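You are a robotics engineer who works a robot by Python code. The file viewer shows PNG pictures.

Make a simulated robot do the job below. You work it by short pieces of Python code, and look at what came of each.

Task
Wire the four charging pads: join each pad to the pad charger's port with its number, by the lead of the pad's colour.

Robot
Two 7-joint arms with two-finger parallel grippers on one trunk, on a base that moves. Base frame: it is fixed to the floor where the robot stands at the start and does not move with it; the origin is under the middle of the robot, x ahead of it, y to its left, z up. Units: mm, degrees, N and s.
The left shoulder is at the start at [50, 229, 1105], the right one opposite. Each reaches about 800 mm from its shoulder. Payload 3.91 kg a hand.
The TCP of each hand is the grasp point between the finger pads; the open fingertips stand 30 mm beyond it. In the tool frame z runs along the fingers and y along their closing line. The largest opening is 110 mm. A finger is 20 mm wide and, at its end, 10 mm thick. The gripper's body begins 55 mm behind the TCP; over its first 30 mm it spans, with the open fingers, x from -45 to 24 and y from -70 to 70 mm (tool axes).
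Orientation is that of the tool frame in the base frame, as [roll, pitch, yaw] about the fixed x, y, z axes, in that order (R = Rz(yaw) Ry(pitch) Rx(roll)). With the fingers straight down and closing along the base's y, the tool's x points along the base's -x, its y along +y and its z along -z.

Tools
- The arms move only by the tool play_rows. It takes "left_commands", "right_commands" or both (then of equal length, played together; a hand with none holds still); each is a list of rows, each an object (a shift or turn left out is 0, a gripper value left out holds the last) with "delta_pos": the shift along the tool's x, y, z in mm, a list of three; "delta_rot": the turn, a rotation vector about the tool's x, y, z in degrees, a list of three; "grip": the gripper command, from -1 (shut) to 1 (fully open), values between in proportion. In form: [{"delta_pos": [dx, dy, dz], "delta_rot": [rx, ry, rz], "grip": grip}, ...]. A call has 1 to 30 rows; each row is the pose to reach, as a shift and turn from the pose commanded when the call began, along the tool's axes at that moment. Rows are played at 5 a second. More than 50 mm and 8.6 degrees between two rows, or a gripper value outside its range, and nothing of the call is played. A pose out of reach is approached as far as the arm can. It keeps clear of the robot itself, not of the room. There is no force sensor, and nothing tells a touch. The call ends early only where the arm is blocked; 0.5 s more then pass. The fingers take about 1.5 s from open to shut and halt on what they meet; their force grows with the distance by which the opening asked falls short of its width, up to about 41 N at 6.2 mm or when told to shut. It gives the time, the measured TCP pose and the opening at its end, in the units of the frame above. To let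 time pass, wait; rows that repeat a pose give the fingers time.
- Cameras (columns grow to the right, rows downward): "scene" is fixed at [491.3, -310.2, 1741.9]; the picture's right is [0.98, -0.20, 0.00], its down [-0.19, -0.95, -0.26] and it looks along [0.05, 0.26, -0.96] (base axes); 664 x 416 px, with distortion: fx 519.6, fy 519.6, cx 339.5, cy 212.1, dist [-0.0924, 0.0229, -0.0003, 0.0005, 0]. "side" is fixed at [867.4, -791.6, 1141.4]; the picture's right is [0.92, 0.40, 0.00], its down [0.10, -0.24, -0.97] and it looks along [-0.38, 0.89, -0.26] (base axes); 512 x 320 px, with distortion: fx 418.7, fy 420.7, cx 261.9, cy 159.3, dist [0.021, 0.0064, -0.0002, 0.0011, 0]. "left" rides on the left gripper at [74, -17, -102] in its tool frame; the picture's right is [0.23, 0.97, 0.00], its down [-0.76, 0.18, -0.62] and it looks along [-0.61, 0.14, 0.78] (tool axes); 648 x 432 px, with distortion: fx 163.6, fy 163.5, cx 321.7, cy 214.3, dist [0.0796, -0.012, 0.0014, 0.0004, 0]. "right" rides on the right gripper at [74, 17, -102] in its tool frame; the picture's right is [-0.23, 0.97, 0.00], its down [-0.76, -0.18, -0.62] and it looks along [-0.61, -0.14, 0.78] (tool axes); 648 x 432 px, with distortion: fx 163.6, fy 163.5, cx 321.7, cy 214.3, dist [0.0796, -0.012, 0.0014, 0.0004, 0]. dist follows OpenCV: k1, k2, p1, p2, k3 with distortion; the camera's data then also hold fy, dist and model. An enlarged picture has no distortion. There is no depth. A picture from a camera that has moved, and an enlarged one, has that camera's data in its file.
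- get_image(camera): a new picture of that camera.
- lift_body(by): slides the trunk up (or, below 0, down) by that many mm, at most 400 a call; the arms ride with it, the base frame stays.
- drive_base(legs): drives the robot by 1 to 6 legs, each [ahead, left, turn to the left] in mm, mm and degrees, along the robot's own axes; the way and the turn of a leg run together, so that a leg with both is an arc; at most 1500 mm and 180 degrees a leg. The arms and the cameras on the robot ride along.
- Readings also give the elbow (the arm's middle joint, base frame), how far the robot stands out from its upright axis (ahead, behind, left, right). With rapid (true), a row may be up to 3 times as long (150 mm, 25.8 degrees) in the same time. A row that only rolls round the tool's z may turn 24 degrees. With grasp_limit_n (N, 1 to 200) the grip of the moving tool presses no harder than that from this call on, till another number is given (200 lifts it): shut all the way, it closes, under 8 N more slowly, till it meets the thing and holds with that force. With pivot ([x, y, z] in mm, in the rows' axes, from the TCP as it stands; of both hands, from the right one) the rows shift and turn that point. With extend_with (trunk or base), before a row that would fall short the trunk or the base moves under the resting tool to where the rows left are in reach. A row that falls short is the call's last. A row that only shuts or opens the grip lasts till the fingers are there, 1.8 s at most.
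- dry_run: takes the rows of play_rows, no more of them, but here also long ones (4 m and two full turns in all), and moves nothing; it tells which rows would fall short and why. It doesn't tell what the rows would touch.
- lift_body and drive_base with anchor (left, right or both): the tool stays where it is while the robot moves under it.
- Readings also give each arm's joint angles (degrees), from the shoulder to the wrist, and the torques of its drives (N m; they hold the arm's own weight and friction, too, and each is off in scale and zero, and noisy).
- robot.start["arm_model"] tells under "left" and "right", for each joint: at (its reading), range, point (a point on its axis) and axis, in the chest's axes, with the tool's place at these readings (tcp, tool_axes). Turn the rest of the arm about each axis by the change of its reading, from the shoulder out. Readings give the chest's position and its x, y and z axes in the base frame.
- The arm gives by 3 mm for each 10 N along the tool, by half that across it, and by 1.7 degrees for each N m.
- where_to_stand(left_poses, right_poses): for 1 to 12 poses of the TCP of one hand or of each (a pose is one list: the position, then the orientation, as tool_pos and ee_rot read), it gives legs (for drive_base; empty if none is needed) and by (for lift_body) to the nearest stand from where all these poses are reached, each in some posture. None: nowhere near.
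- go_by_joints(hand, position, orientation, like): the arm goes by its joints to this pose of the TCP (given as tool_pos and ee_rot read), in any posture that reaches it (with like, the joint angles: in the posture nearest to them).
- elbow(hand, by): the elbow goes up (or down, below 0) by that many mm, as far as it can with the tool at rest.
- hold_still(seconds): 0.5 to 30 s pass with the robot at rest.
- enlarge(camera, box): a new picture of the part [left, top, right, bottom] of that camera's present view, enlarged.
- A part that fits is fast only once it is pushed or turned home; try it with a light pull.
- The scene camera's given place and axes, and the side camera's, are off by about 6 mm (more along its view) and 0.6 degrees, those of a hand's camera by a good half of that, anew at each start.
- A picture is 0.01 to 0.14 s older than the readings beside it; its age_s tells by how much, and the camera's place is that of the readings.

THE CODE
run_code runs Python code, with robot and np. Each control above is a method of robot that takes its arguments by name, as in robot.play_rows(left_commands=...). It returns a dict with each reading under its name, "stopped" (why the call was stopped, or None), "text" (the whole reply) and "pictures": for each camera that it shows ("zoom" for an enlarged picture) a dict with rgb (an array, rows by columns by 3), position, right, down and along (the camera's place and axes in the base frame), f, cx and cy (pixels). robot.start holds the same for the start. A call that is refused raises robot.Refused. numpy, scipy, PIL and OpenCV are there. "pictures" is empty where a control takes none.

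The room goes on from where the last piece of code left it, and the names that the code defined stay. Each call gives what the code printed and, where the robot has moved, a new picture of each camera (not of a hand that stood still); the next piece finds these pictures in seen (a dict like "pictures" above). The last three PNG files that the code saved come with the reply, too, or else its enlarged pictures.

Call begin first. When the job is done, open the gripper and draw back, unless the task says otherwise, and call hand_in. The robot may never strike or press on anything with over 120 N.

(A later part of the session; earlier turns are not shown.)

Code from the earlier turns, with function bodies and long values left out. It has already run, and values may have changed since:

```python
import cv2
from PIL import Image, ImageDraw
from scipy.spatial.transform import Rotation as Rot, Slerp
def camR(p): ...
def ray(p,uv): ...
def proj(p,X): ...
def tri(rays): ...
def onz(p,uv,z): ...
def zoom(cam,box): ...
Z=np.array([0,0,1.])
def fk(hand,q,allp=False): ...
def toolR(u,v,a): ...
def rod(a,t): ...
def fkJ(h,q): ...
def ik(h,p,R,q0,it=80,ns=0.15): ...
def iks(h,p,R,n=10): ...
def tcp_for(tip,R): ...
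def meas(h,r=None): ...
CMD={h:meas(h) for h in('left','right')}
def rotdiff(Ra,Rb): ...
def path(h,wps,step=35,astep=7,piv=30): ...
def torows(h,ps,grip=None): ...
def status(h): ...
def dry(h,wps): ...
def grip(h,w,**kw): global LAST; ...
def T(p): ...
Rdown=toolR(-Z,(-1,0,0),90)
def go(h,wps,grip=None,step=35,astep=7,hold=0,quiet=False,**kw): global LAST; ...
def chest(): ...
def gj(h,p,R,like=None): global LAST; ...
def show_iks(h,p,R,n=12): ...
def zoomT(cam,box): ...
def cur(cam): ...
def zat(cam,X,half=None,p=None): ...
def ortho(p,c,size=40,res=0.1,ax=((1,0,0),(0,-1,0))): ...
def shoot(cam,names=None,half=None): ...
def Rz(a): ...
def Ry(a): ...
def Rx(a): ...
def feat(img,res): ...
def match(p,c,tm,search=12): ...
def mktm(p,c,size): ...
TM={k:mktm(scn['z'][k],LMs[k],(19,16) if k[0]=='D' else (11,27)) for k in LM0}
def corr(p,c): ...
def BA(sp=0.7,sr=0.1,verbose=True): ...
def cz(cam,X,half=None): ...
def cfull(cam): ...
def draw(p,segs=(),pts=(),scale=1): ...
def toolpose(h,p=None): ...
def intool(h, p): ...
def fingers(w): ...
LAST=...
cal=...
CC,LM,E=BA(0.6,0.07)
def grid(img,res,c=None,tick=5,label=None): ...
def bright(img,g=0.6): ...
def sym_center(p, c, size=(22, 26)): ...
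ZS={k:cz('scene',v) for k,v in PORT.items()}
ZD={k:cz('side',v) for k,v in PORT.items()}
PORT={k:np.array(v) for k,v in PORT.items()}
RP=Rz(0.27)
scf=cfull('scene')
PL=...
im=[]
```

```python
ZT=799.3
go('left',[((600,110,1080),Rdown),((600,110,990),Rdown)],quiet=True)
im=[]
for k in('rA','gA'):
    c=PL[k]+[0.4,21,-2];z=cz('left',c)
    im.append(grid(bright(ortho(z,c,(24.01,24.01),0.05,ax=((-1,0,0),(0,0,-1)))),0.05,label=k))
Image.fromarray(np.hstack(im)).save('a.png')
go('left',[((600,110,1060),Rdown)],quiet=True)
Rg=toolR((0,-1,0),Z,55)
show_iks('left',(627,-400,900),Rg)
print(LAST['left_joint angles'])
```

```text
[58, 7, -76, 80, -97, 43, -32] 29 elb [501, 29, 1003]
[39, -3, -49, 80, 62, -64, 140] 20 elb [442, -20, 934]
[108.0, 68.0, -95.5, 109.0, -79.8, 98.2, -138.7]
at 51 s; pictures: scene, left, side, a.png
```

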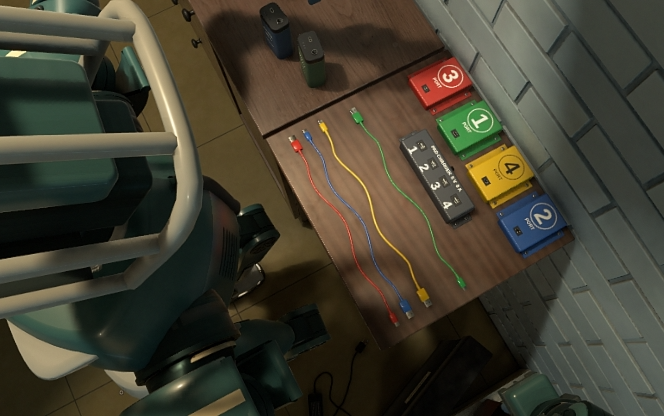

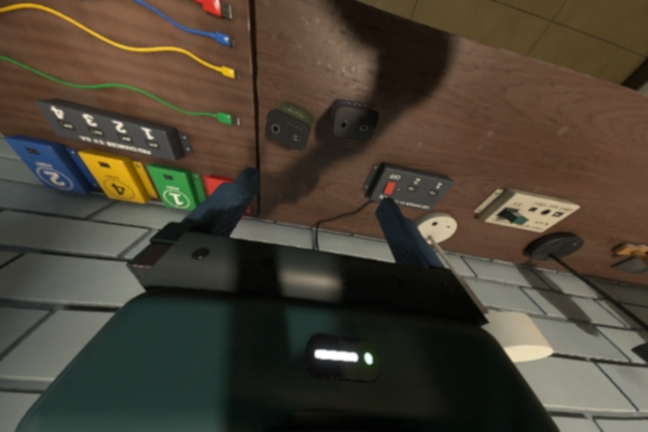

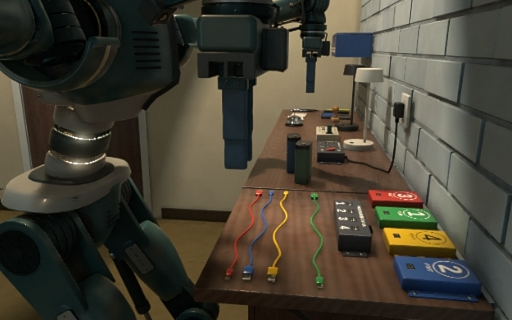

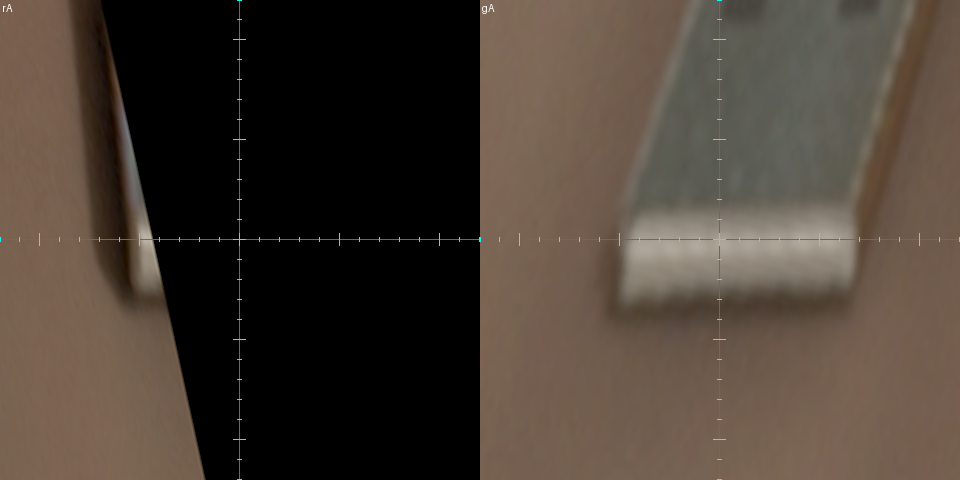

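```python
def tipgo(h,wps,**kw): return go(h,[(tcp_for(t,R),R) for t,R in wps],**kw)
def W2g(w): return w/55-1
# green C: front face centre & direction
gC_front=PL['gC']+[0.9,-8.1,0];gC_front[2]=ZT+3
u=np.array([np.sin(np.radians(0.6)),-np.cos(np.radians(0.6)),0])
Rg=toolR(u,Z,60)
tipg=gC_front-6.2*u;tipg[2]=ZT+8.8
print(tipg)
go('left',[((620,-150,1040),Rdown)],grip=W2g(28))
tipgo('left',[(tipg+[0,0,130],Rg)])
```

```text
[ 628.41 -444.01  808.1 ]
left tip [ 621.27 -151.61 1009.3 ] err [ 1.33 -1.61 -0.7 ] rot err [-0.   0.1  0.1] w 28.0 q [ 105   26  -96  100  -77   88 -107] elb [ 515.  128. 1234.] chest z 1163.5
left tip [ 628.74 -445.96  939.94] err [ 0.39 -1.87  1.7 ] rot err [-0.3   0.05 -0.09] w 28.0 q [ 77   7 -95  82 -73  24 -33] elb [ 538.   27. 1099.] chest z 1166.8
at 56 s; pictures: scene, left, side
```

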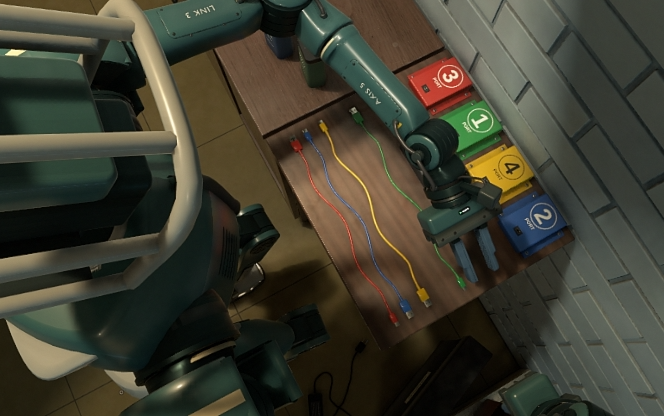

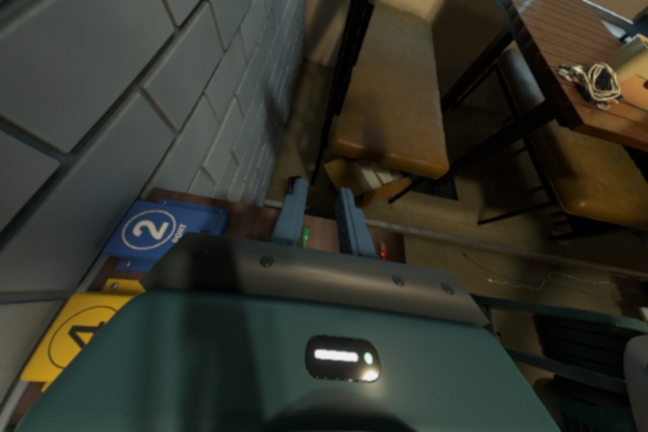

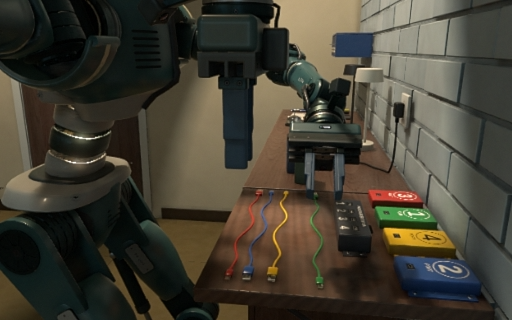

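```python
DIM={'C':dict(bw=10.8,bl=17,bt=6.0,sw=8.3,sl=7,st=2.4),'A':dict(bw=15.6,bl=21,bt=7.6,sw=12,sl=12,st=4.5)}
def plugsegs(kind,F,u,v,body=True):
    D=DIM[kind];u=np.array(u,float);v=np.array(v,float);w=np.cross(v,u);S=[]
    def box(u0,u1,W,Tk):
        c=[(a*W/2)*w+(b*Tk/2)*v for a,b in((1,1),(1,-1),(-1,-1),(-1,1),(1,1))]
        return [[F+u0*u+x for x in c],[F+u1*u+x for x in c]]+[[F+u0*u+x,F+u1*u+x] for x in c[:4]]
    return box(0,D['sl'],D['sw'],D['st'])+(box(-D['bl'],0,D['bw'],D['bt']) if body else [])
def wfingers(pt,R,w): return [[pt+R@np.array(x,float) for x in s] for s in fingers(w)]
def tile(ims,n=2,size=(640,420)):
    ims=[np.array(i) for i in ims];W,H=size;out=np.zeros((H*((len(ims)+n-1)//n),W*n,3),'u1')
    for k,i in enumerate(ims):
        i=i[:H,:W];out[(k//n)*H:(k//n)*H+i.shape[0],(k%n)*W:(k%n)*W+i.shape[1]]=i
    return Image.fromarray(out)
def br(p,g=0.65): q=dict(p);q['rgb']=bright(p['rgb'],g);return q
def look(h,X,segs=(),cams=None,fing=True,halves={'scene':28,'side':28,'left':36,'right':36},name='a.png'):
    pt,R=toolpose(h);S=list(segs)+(wfingers(pt,R,LAST[h+'_width']) if fing else [])
    Zs={c:cz(c,X,halves[c]) for c in cams or('scene','side',h)}
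    tile([draw(br(z),S) for z in Zs.values()]).save(name);print('tip by camera pose',pt+30*R[:,2]);return Zs
tipgo('left',[(tipg+[0,0,40],Rg)])
tipgo('left',[(tipg+[0,0,8],Rg)],step=12)
Zs=look('left',gC_front-5*u,plugsegs('C',gC_front,u,Z))
```

```text
left tip [ 628.44 -444.98  849.53] err [ 0.07 -0.84  1.2 ] rot err [-0.5  -0.05 -0.11] w 28.0 q [ 64   5 -93  72 -71  25 -49] elb [ 512.   14. 1029.] chest z 1166.8
left tip [ 628.31 -445.02  815.98] err [-0.06 -0.91 -0.3 ] rot err [-0.4  -0.05 -0.11] w 28.0 q [ 59   3 -91  67 -70  26 -57] elb [ 499.    8. 1006.] chest z 1166.8
tip by camera pose [ 629.38 -445.35  816.7 ]
at 58 s; pictures: scene, left, side, a.png
```

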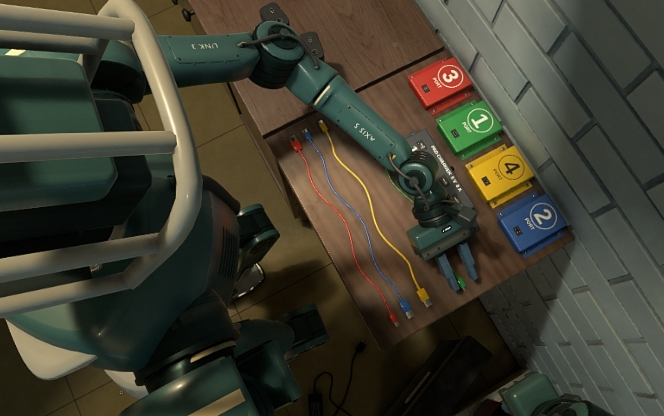

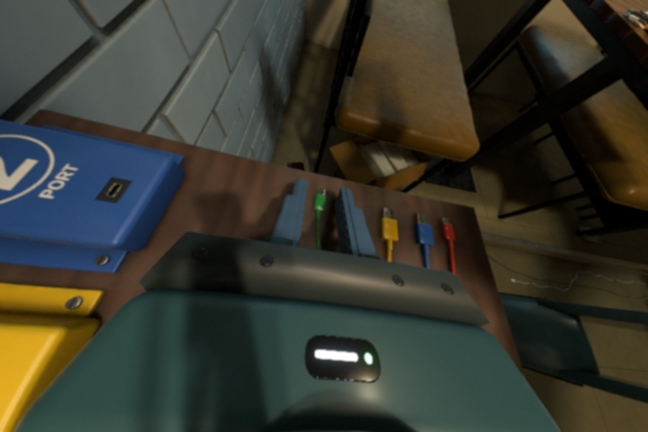

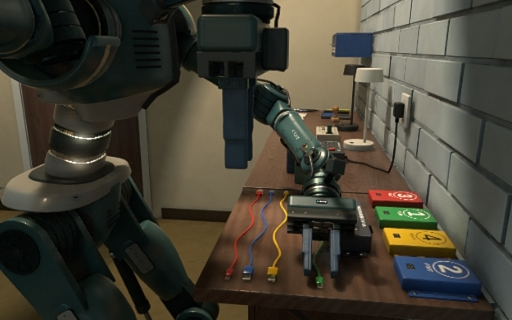

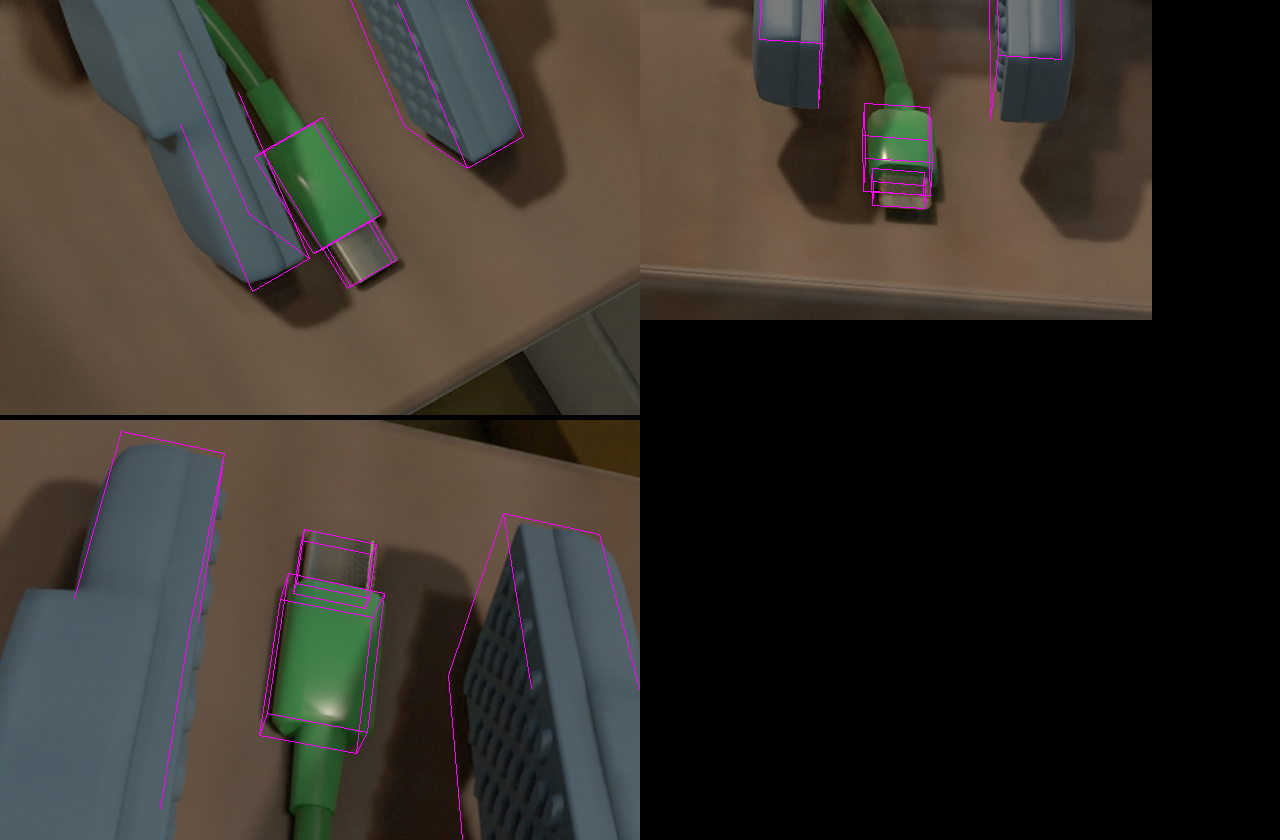

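```python
def shift(h,d,**kw):
    p,R=CMD[h];return go(h,[(p+np.array(d,float),R)],**kw)
shift('left',(-0.7,1.0,-8.5),step=4)
pt,R=toolpose('left');print('tip',pt+30*R[:,2])
Zs=look('left',gC_front-5*u,plugsegs('C',gC_front,u,Z),name='b.png')
grip('left',15);grip('left',0)
Zs=look('left',gC_front-5*u,plugsegs('C',gC_front,u,Z))
```

```text
left tip [ 628.91 -442.5   808.98] err [1.29 0.61 1.2 ] rot err [-0.4  -0.05 -0.21] w 28.0 q [ 58   3 -90  66 -70  26 -58] elb [ 496.    6. 1002.] chest z 1166.8
tip [ 629.54 -445.17  809.19]
tip by camera pose [ 629.54 -445.17  809.19]
left width 15.0 None
left width 9.7 None
tip by camera pose [ 629.47 -444.83  808.27]
at 60 s; pictures: scene, left, side, b.png, a.png
```

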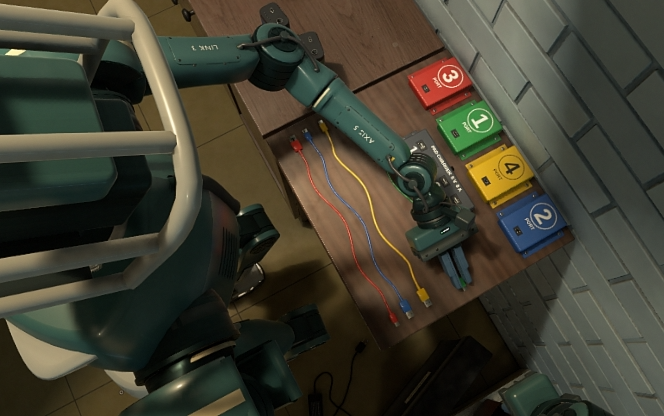

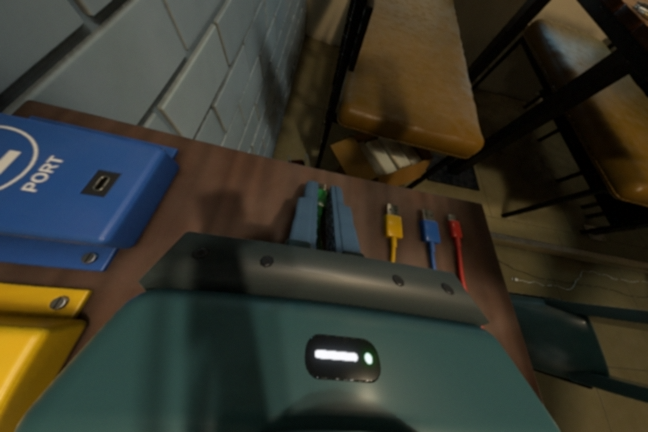

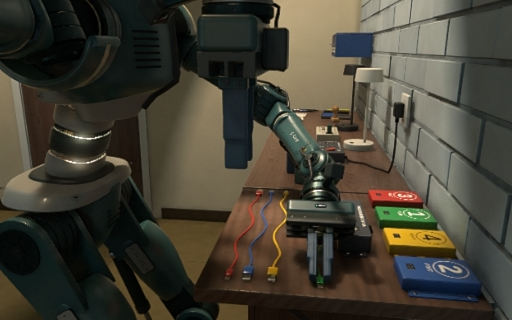

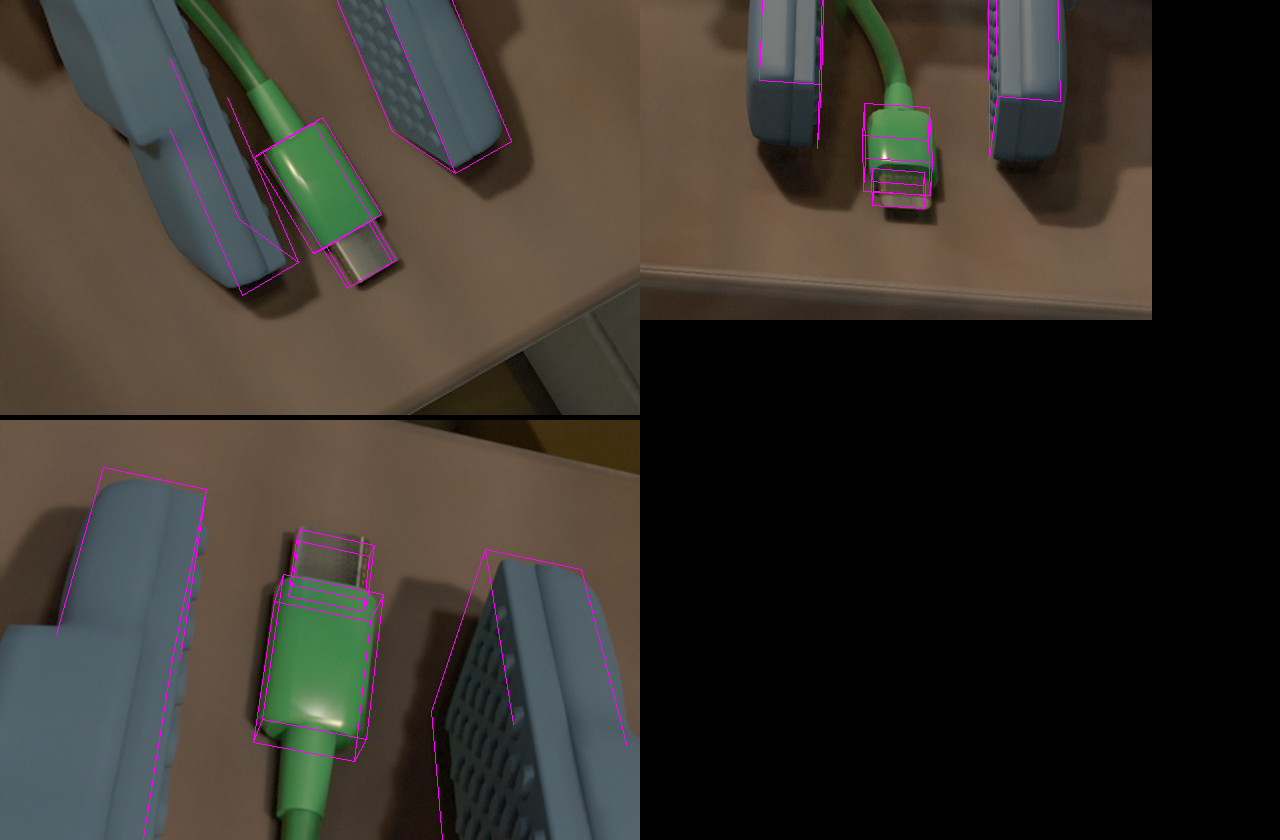

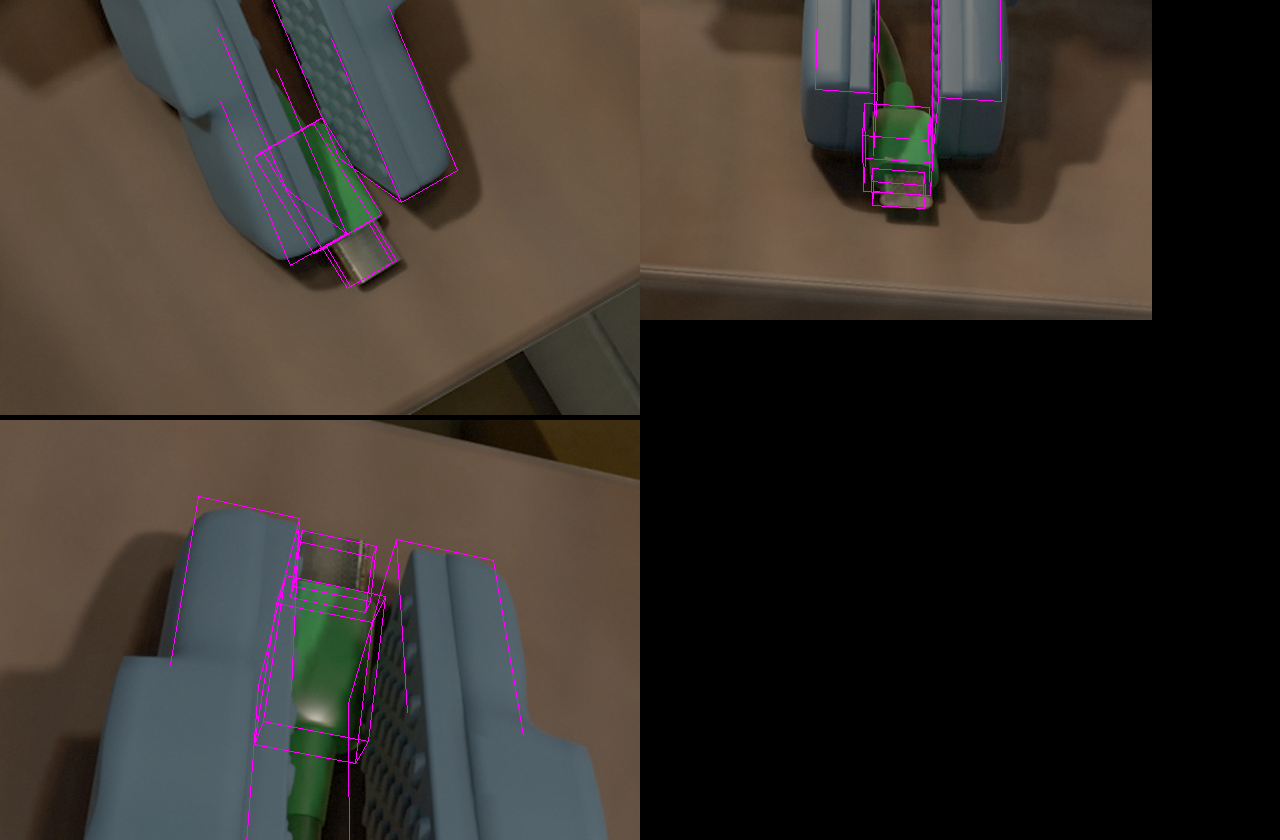

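```python
pt,R=toolpose('left')
INH={'F':(gC_front+[0.6,0,0]-pt)@R,'u':u@R,'v':Z@R};print(INH)
shift('left',(0,0,15),step=8,quiet=True)
Ri=RP@toolR(-Z,(-1,0,0),60)
Rm=Slerp([0,1],Rot.from_matrix([Rg,Ri]))(0.5).as_matrix()
tipgo('left',[((630,-410,880),Rg),((650,-340,910),Rm)],step=20,astep=5)
```

```text
{'F': array([-2.47,  0.47, 37.64]), 'u': array([ 0.5 , -0.  ,  0.87]), 'v': array([ 0.87, -0.  , -0.5 ])}
left tip [ 651.08 -342.89  910.43] err [ 0.95 -2.81  0.39] rot err [-0.16 -0.29 -0.03] w 9.7 q [  92    7 -103   83  -82   53  -64] elb [ 547.   27. 1175.] chest z 1164.6
at 65 s; pictures: scene, left, side
```

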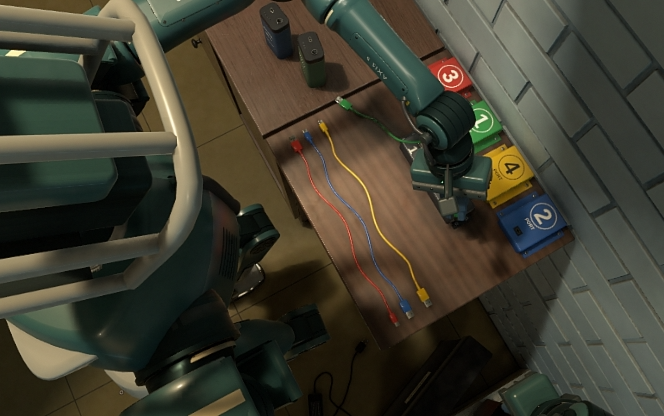

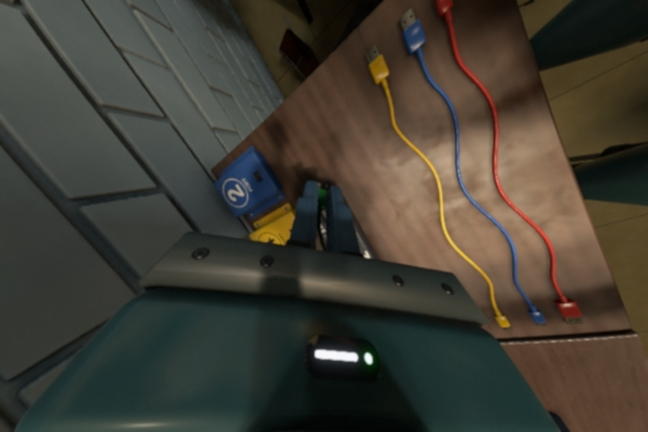

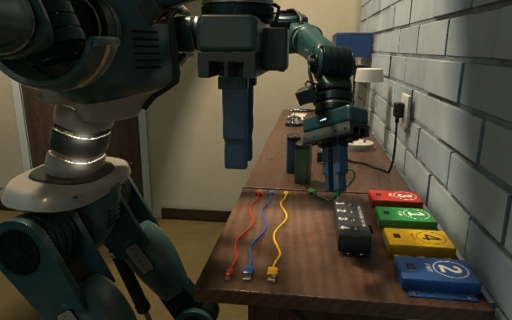

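```python
def plugpose(h,inh=None,tp=None):
    inh=inh or INH;pt,R=tp or toolpose(h);return pt+R@inh['F'],R@inh['u'],R@inh['v']
def pose_for(F,u,v,inh=None):
    inh=inh or INH;u=np.array(u,float);v=np.array(v,float)
    A=np.array([u,v,np.cross(u,v)]).T;B=np.array([inh['u'],inh['v'],np.cross(inh['u'],inh['v'])]).T
    R=A@B.T;U,_,V=np.linalg.svd(R);R=U@V
    return np.array(F,float)-R@inh['F'],R
vC=RP@np.array([-1.,0,0])
go('left',[pose_for((700,-270,905),-Z,vC),pose_for(PORT['Cg']+[0,0,60],-Z,vC)],step=20,astep=5)
F,u_,v_=plugpose('left')
Zs=look('left',F,plugsegs('C',F,u_,v_))
```

```text
left tip [ 757.92 -196.42  887.97] err [ 0.6  -0.9   1.31] rot err [-0.18  0.25 -0.  ] w 9.7 q [ 103    9 -124   87 -108   54  -91] elb [ 541.   44. 1227.] chest z 1166.5
tip by camera pose [ 757.88 -197.17  887.29]
at 70 s; pictures: scene, left, side, a.png
```

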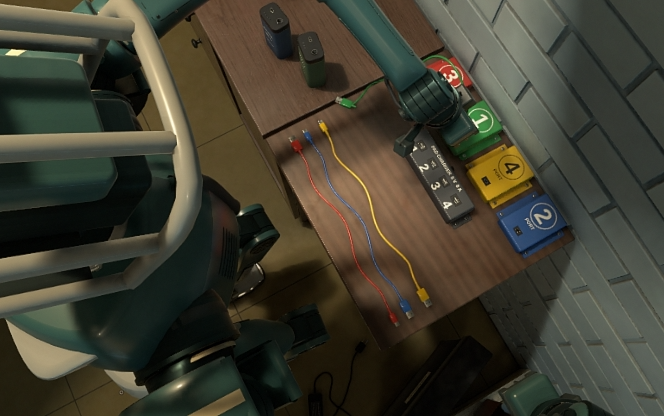

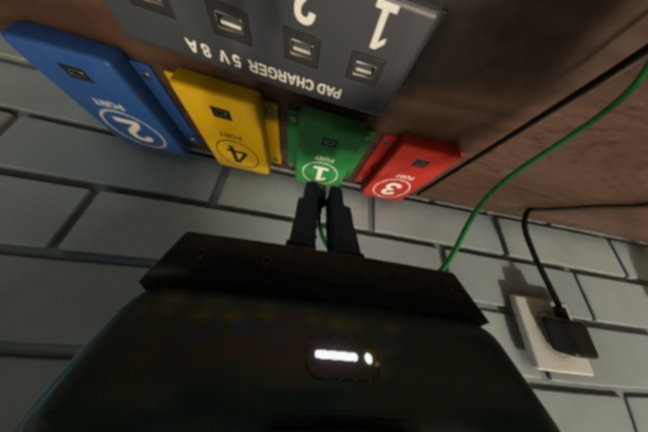

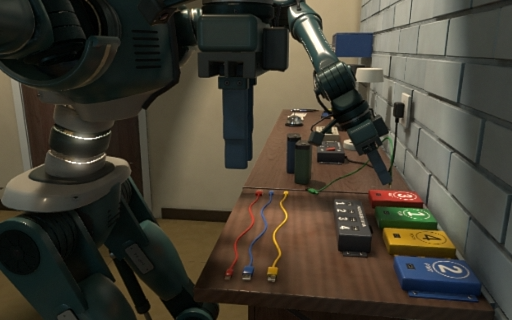

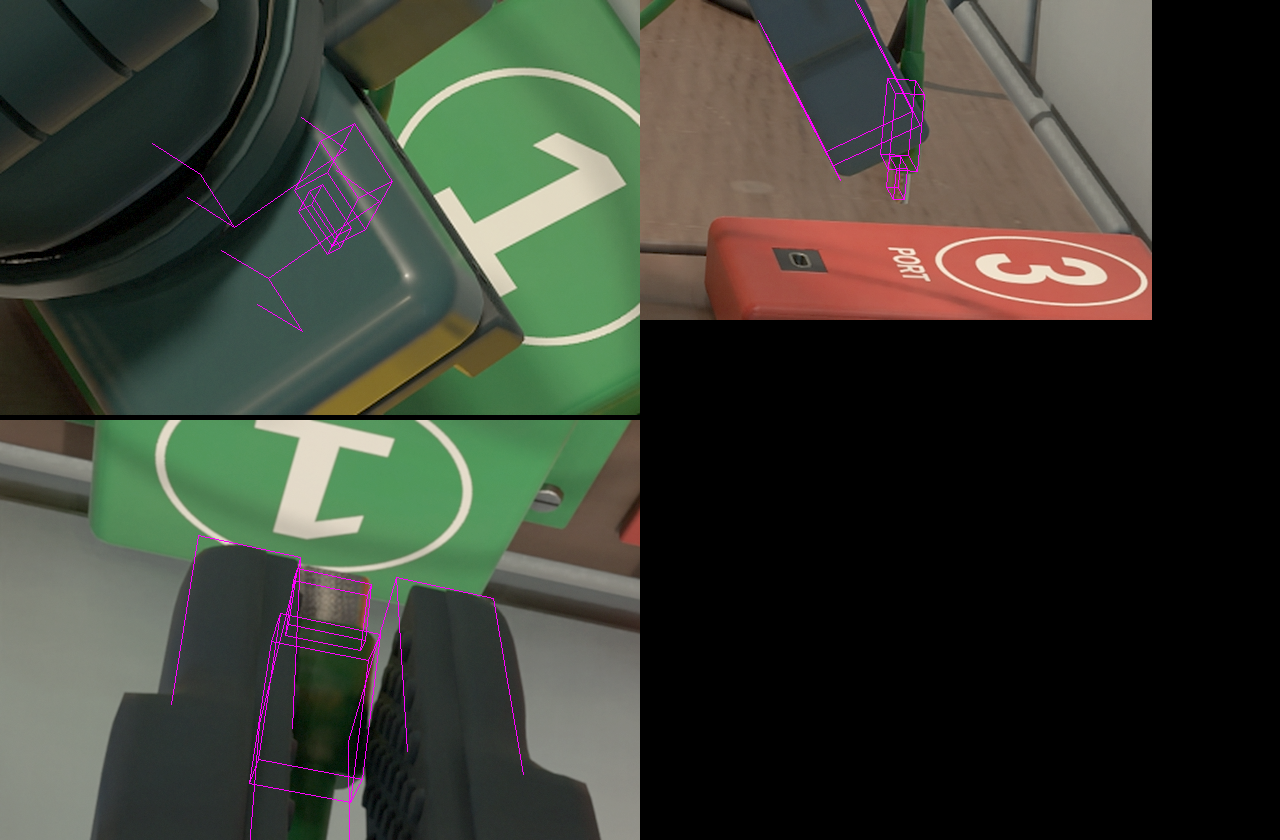

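```python
# extra marks: the frames of the pad ports and the charger's
LMX=dict(LM);TMX=dict(TM)
for k in('Cr','Cg','Cy','Cb'): LMX[k]=PORT[k];TMX[k]=mktm(ZS[k],PORT[k],(15,21))
def locate(h,names=None,verbose=True):
    p=cfull(h);H,W=p['rgb'].shape[:2];rays=[];used=[]
    for k in names or LMX:
        X=LMX[k];Xc=(X-p['position'])@camR(p)
        if Xc[2]<20 or np.hypot(*Xc[:2])/Xc[2]>2.0: continue
        uv=proj(p,X)
        if not(12<uv[0]<W-12 and 12<uv[1]<H-12): continue
        z=corr(zat(h,X,54,p),CC[h]);Y,s=match(z,X,TMX[k],5)
        if s>0.72:
            v=Y-z['position'];rays.append((X,v/np.linalg.norm(v)));used.append((k,round(s,2)))
    if len(rays)<2: print('locate failed',used);return np.zeros(3)
    for it in range(3):
        A=np.eye(3)*0.02;b=0.02*p['position']
        for o,d in rays:
            M=np.eye(3)-np.outer(d,d);A+=M;b=b+M@o
        C=np.linalg.solve(A,b);e=[np.linalg.norm(np.cross(C-o,d)) for o,d in rays]
        if max(e)>0.45 and len(rays)>3: i=int(np.argmax(e));rays.pop(i);used.pop(i)
        else: break
    if verbose: print('cam shift',C-p['position'],[(k,s,round(x,2)) for (k,s),x in zip(used,e)])
    return C-p['position']
def mv(p,d): q=dict(p);q['position']=p['position']+d;return q
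def orthodraw(p,c,size,res,ax,segs=(),label=None,g=0.6):
    img=bright(ortho(p,c,(size[0]+res/2,size[1]+res/2),res,ax),g);H,W=img.shape[:2]
    im=Image.fromarray(img);d=ImageDraw.Draw(im);a0,a1=np.array(ax[0],float),np.array(ax[1],float);n=np.cross(a0,a1);o=p['position']
    def f(X):
        v=np.array(X)-o;Y=o+v*((c-o)@n)/(v@n)-c;return (Y@a0/res+(W-1)/2,Y@a1/res+(H-1)/2)
    for s in segs:d.line([f(x) for x in s],fill=(255,0,255))
    for i in range(-30,31):
        L=8 if i%5==0 else 3
        d.line([((W-1)/2+i/res,H-1-L),((W-1)/2+i/res,H-1)],fill=(0,255,255));d.line([(0,(H-1)/2+i/res),(L,(H-1)/2+i/res)],fill=(0,255,255))
    if label:d.text((12,2),label,fill=(255,255,255))
    return im
def portsegs(k):
    D=DIM[k[0]];P=PORT[k];a,b=D['st']/2+1.1,D['sw']/2+1.0
    return [[P+RP@np.array([x*a,y*b,0]) for x,y in((1,1),(1,-1),(-1,-1),(-1,1),(1,1))]]
def inspect(h,k,loc=True,scene=False,raw=True,size=(24,24),up=6):
    d=locate(h) if loc else np.zeros(3)
    pt,R=toolpose(h);pt=pt+d;F,u,v=plugpose(h,tp=(pt,R));kind=k[0];tip=F+u*DIM[kind]['sl']
    print('model tip - port',tip-PORT[k],'u',u,'v',v,'reading-cmd',meas(h)[0]-CMD[h][0],'true-cmd',pt-CMD[h][0])
    c=PORT[k]+[0,0,up];S=plugsegs(kind,F,u,v)+portsegs(k)
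    zs=cz('side',c,20);zh=mv(cz(h,c,30),d);sg=1 if zh['position'][0]<c[0] else -1
    V=[(zs,((1,0,0),(0,0,-1)),'side: right=+X'),(zh,((0,-sg,0),(0,0,-1)),'hand: right=%sY'%('-' if sg>0 else '+'))]
    if scene: V.append((cz('scene',c,20),((0,-1,0),(0,0,-1)),'scene right=-Y'))
    res=0.05;n=len(V)
    ims=[orthodraw(z,c,size,res,ax,S,l) for z,ax,l in V]
    if raw: ims+=[orthodraw(z,c,size,res,ax,(),l) for z,ax,l in V]
    tile(ims,n,(int(size[0]/res),int(size[1]/res))).save('a.png')
    return dict(pt=pt,R=R,F=F,u=u,v=v,tip=tip,zs=zs,zh=zh)
go('left',[pose_for(PORT['Cg']+[0,0,25],-Z,vC)],step=15,quiet=True)
go('left',[pose_for(PORT['Cg']+[0,0,11],-Z,vC)],step=5,hold=2)
I=inspect('left','Cg',size=(24,30),up=9)
```

```text
left tip [ 758.24 -196.66  838.97] err [ 0.74 -1.15  1.21] rot err [-0.18 -0.15 -0.  ] w 9.7 q [  98    6 -128   84 -113   50  -87] elb [ 545.   30. 1195.] chest z 1166.1
cam shift [ 0.74 -0.68  0.19] [('D1', 0.96, np.float64(0.12)), ('D2', 0.91, np.float64(0.07)), ('Pr', 0.89, np.float64(0.13)), ('Py', 0.93, np.float64(0.1)), ('Pb', 0.93, np.float64(0.15)), ('Cr', 0.8, np.float64(0.05)), ('Cg', 0.74, np.float64(0.1)), ('Cy', 0.78, np.float64(0.21))]
model tip - port [ 1.62 -2.41  5.46] u [ 0. -0. -1.] v [-1. -0. -0.] reading-cmd [ 0.74 -1.15  1.21] true-cmd [ 1.59 -2.23  1.44]
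at 72 s; pictures: scene, left, side, a.png
```

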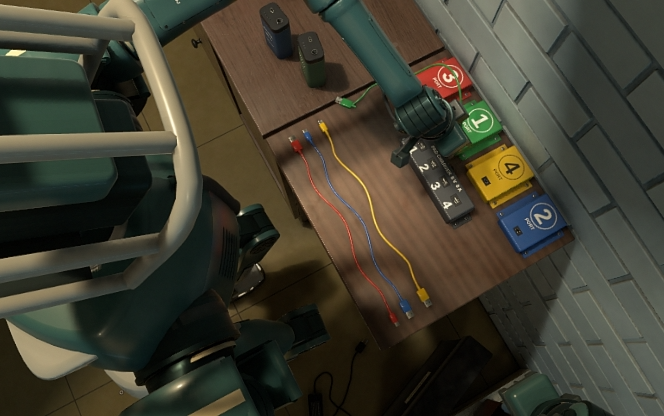

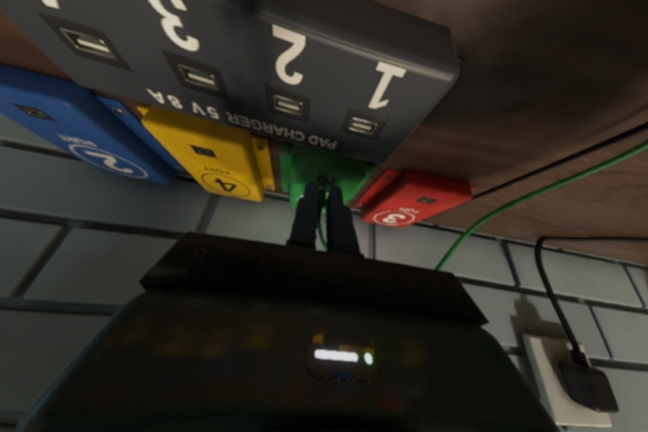

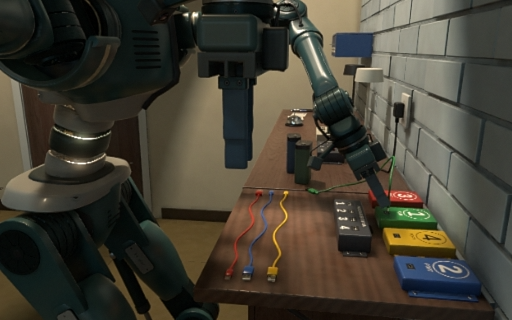

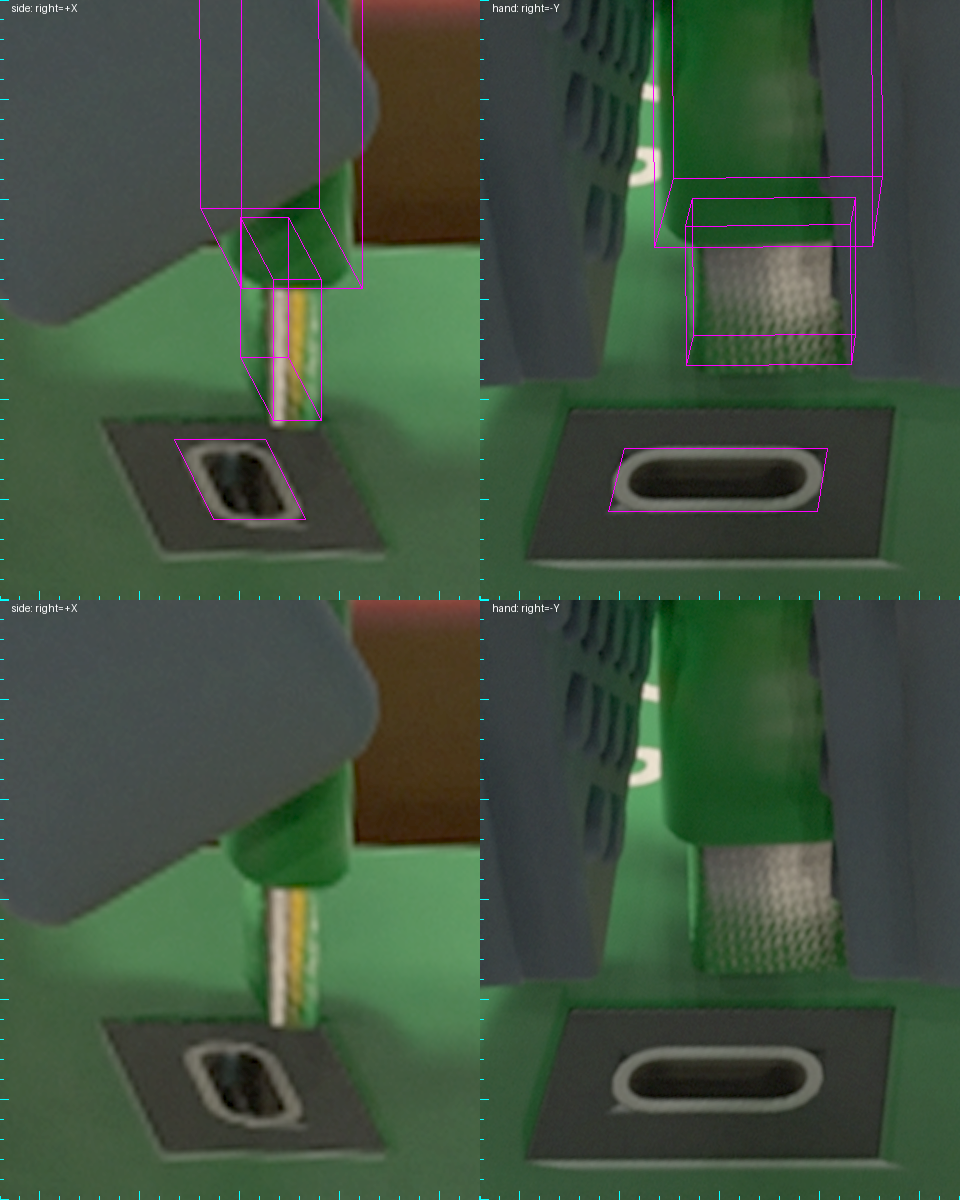

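```python
def adj(I,dF): INH['F']=INH['F']+np.array(dF,float)@I['R']
adj(I,(0,-0.1,-0.4))
def tiperr(h,k,verbose=False):
    d=locate(h,verbose=verbose);pt,R=toolpose(h);F,u,v=plugpose(h,tp=(pt+d,R));return F+u*DIM[k[0]]['sl']-PORT[k]
def servo(h,k,hz,n=5,tol=0.2):
    for i in range(n):
        e=tiperr(h,k)-[0,0,hz];print('err',e)
        if np.abs(e[:2]).max()<tol and abs(e[2])<0.6: return True
        if i<n-1: shift(h,-e,quiet=True,hold=2)
    return False
servo('left','Cg',2.0)
I=inspect('left','Cg')
```

```text
err [ 1.62 -2.51  3.06]
err [-0.28  0.62 -1.38]
err [0.57 0.02 0.94]
err [-0.83 -0.32 -0.16]
err [ 0.01 -0.15 -0.19]
cam shift [-0.76 -0.71  0.05] [('D1', 0.97, np.float64(0.13)), ('D2', 0.96, np.float64(0.12)), ('Pr', 0.89, np.float64(0.14)), ('Py', 0.93, np.float64(0.09)), ('Pb', 0.94, np.float64(0.17)), ('Cr', 0.81, np.float64(0.06)), ('Cy', 0.78, np.float64(0.22))]
model tip - port [ 0.01 -0.15  1.81] u [ 0.   -0.01 -1.  ] v [-1. -0. -0.] reading-cmd [ 1.48 -0.94  2.07] true-cmd [ 1.06 -2.04  0.66]
at 76 s; pictures: scene, left, side, a.png
```

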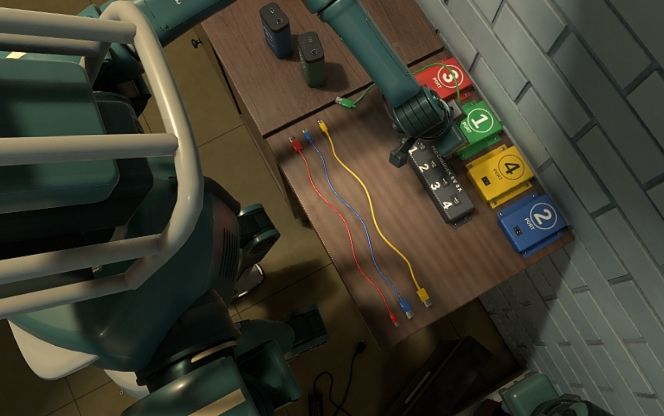

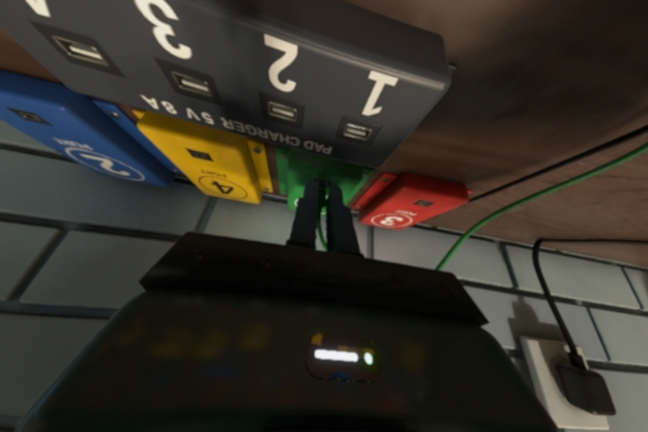

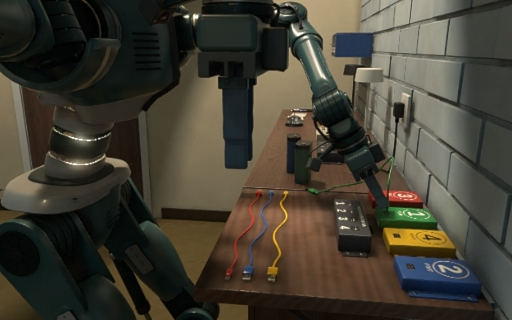

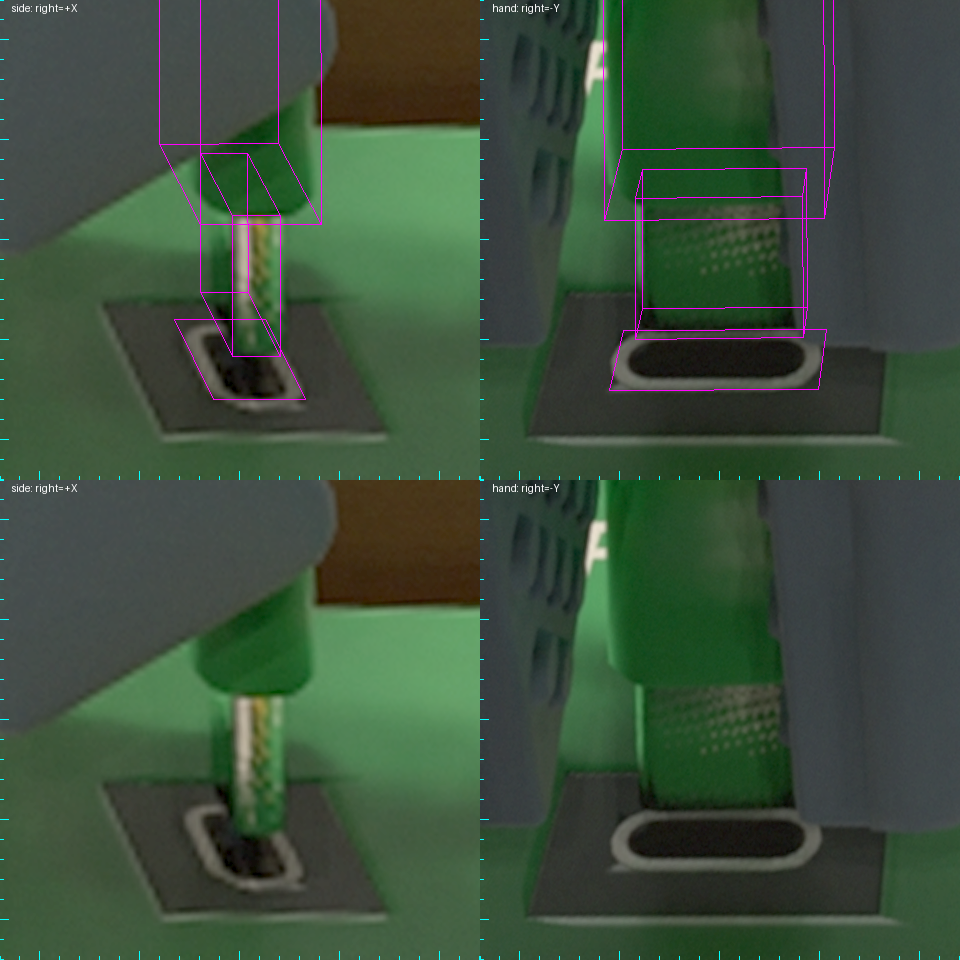

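```python
def torq(h): return np.array(LAST[h+'_joint torques'])
def down(h,k,dz,lat=(0,0)):
    shift(h,(lat[0],lat[1],-dz),quiet=True,step=1.0,hold=2)
    e=tiperr(h,k);pt,R=toolpose(h);pc,Rc=CMD[h]
    cm=pc+Rc@(INH['F']+INH['u']*DIM[k[0]]['sl'])-PORT[k]
    print('tip',e,'cmd tip',cm,'diff',e-cm,'rot',rotdiff(R,Rc),'tq',torq(h),'w',LAST[h+'_width']);return e
print(torq('left'))
e=down('left','Cg',1.5)
e=down('left','Cg',1.5,-0.5*e[:2])
e=down('left','Cg',1.5)
I=inspect('left','Cg')
```

```text
[14.53  2.13  3.79 -1.32 -0.49  0.06  0.06]
tip [-0.07 -0.01  0.82] cmd tip [-1.08  2.09 -0.37] diff [ 1.01 -2.1   1.19] rot [-0.27 -0.09 -0.  ] tq [14.46  1.15  3.59 -1.17 -0.54  0.06  0.04] w 9.7
tip [-0.15 -0.16 -0.29] cmd tip [-1.04  2.09 -1.87] diff [ 0.89 -2.25  1.58] rot [-0.31 -0.19  0.02] tq [12.43  0.83  3.44 -1.33 -0.42  0.03  0.03] w 9.7
tip [-0.16 -0.31 -1.23] cmd tip [-1.04  2.09 -3.37] diff [ 0.88 -2.4   2.14] rot [-0.22 -0.4   0.14] tq [11.68  1.14  3.15 -0.9  -0.19 -0.01  0.07] w 9.7
cam shift [-0.27  0.11 -0.33] [('D1', 0.98, np.float64(0.18)), ('D2', 0.96, np.float64(0.12)), ('D3', 0.79, np.float64(0.07)), ('Pr', 0.9, np.float64(0.19)), ('Py', 0.94, np.float64(0.1)), ('Pb', 0.93, np.float64(0.13)), ('Cr', 0.8, np.float64(0.1)), ('Cy', 0.79, np.float64(0.21))]
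model tip - port [-0.16 -0.31 -1.23] u [ 0.01 -0.   -1.  ] v [-1.   -0.01 -0.01] reading-cmd [ 0.34 -1.87  3.37] true-cmd [ 0.61 -2.31  1.99]
at 78 s; pictures: scene, left, side, a.png
```

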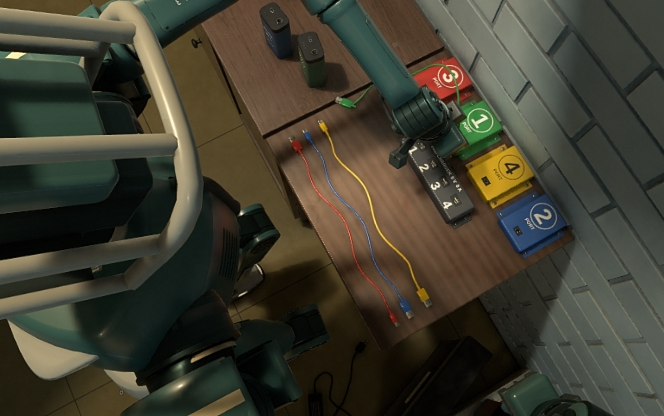

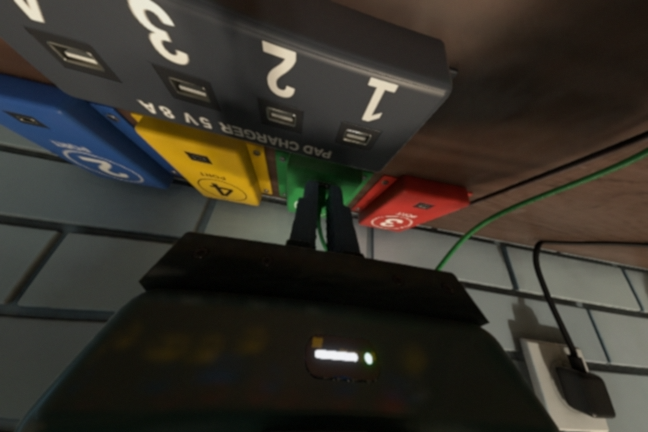

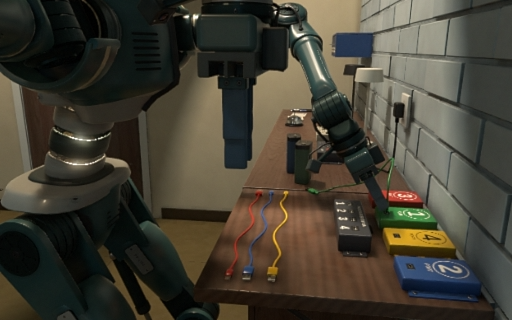

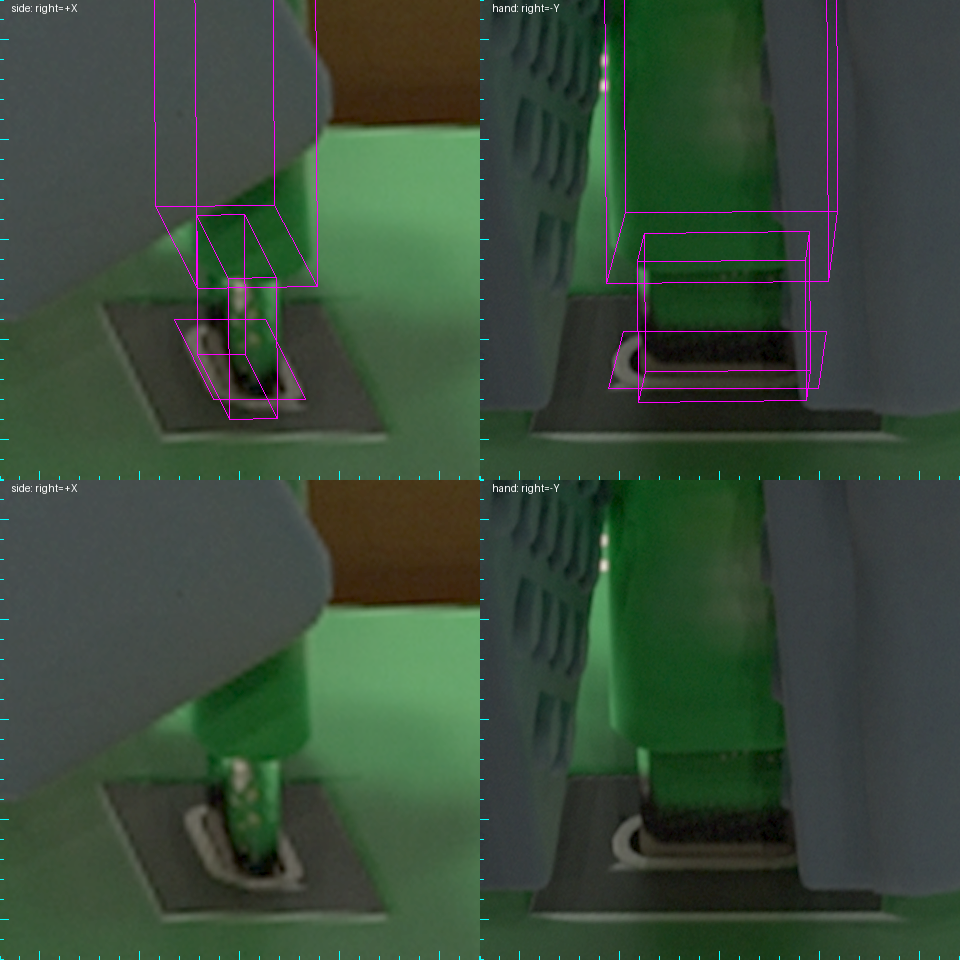

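```python
for i in range(3): e=down('left','Cg',2.0,(0.1,0.1))
I=inspect('left','Cg')
```

```text
tip [-0.2  -0.35 -1.73] cmd tip [-0.94  2.19 -5.37] diff [ 0.75 -2.55  3.63] rot [-0.3  -0.43  0.2 ] tq [11.09  0.67  2.21 -0.8  -0.02 -0.09  0.07] w 9.8
tip [-0.11 -0.34 -2.79] cmd tip [-0.84  2.29 -7.37] diff [ 0.73 -2.63  4.58] rot [-0.36 -0.45  0.02] tq [10.19  1.42  1.24 -0.68  0.03  0.08  0.11] w 9.8
tip [ 0.01 -0.39 -3.57] cmd tip [-0.74  2.39 -9.37] diff [ 0.75 -2.78  5.8 ] rot [-0.34 -0.52  0.  ] tq [ 9.53  1.33  1.32 -1.21 -0.07 -0.24  0.05] w 9.8
cam shift [-0.28  0.75  0.17] [('D1', 0.97, np.float64(0.22)), ('D2', 0.95, np.float64(0.27)), ('D3', 0.8, np.float64(0.17)), ('Pr', 0.88, np.float64(0.24)), ('Py', 0.93, np.float64(0.16)), ('Pb', 0.93, np.float64(0.39)), ('Cr', 0.79, np.float64(0.17)), ('Cy', 0.77, np.float64(0.19))]
model tip - port [ 0.01 -0.39 -3.57] u [ 0.01 -0.01 -1.  ] v [-1.   -0.   -0.01] reading-cmd [-0.22 -1.99  6.37] true-cmd [ 0.4  -2.55  5.61]
at 82 s; pictures: scene, side, a.png
```

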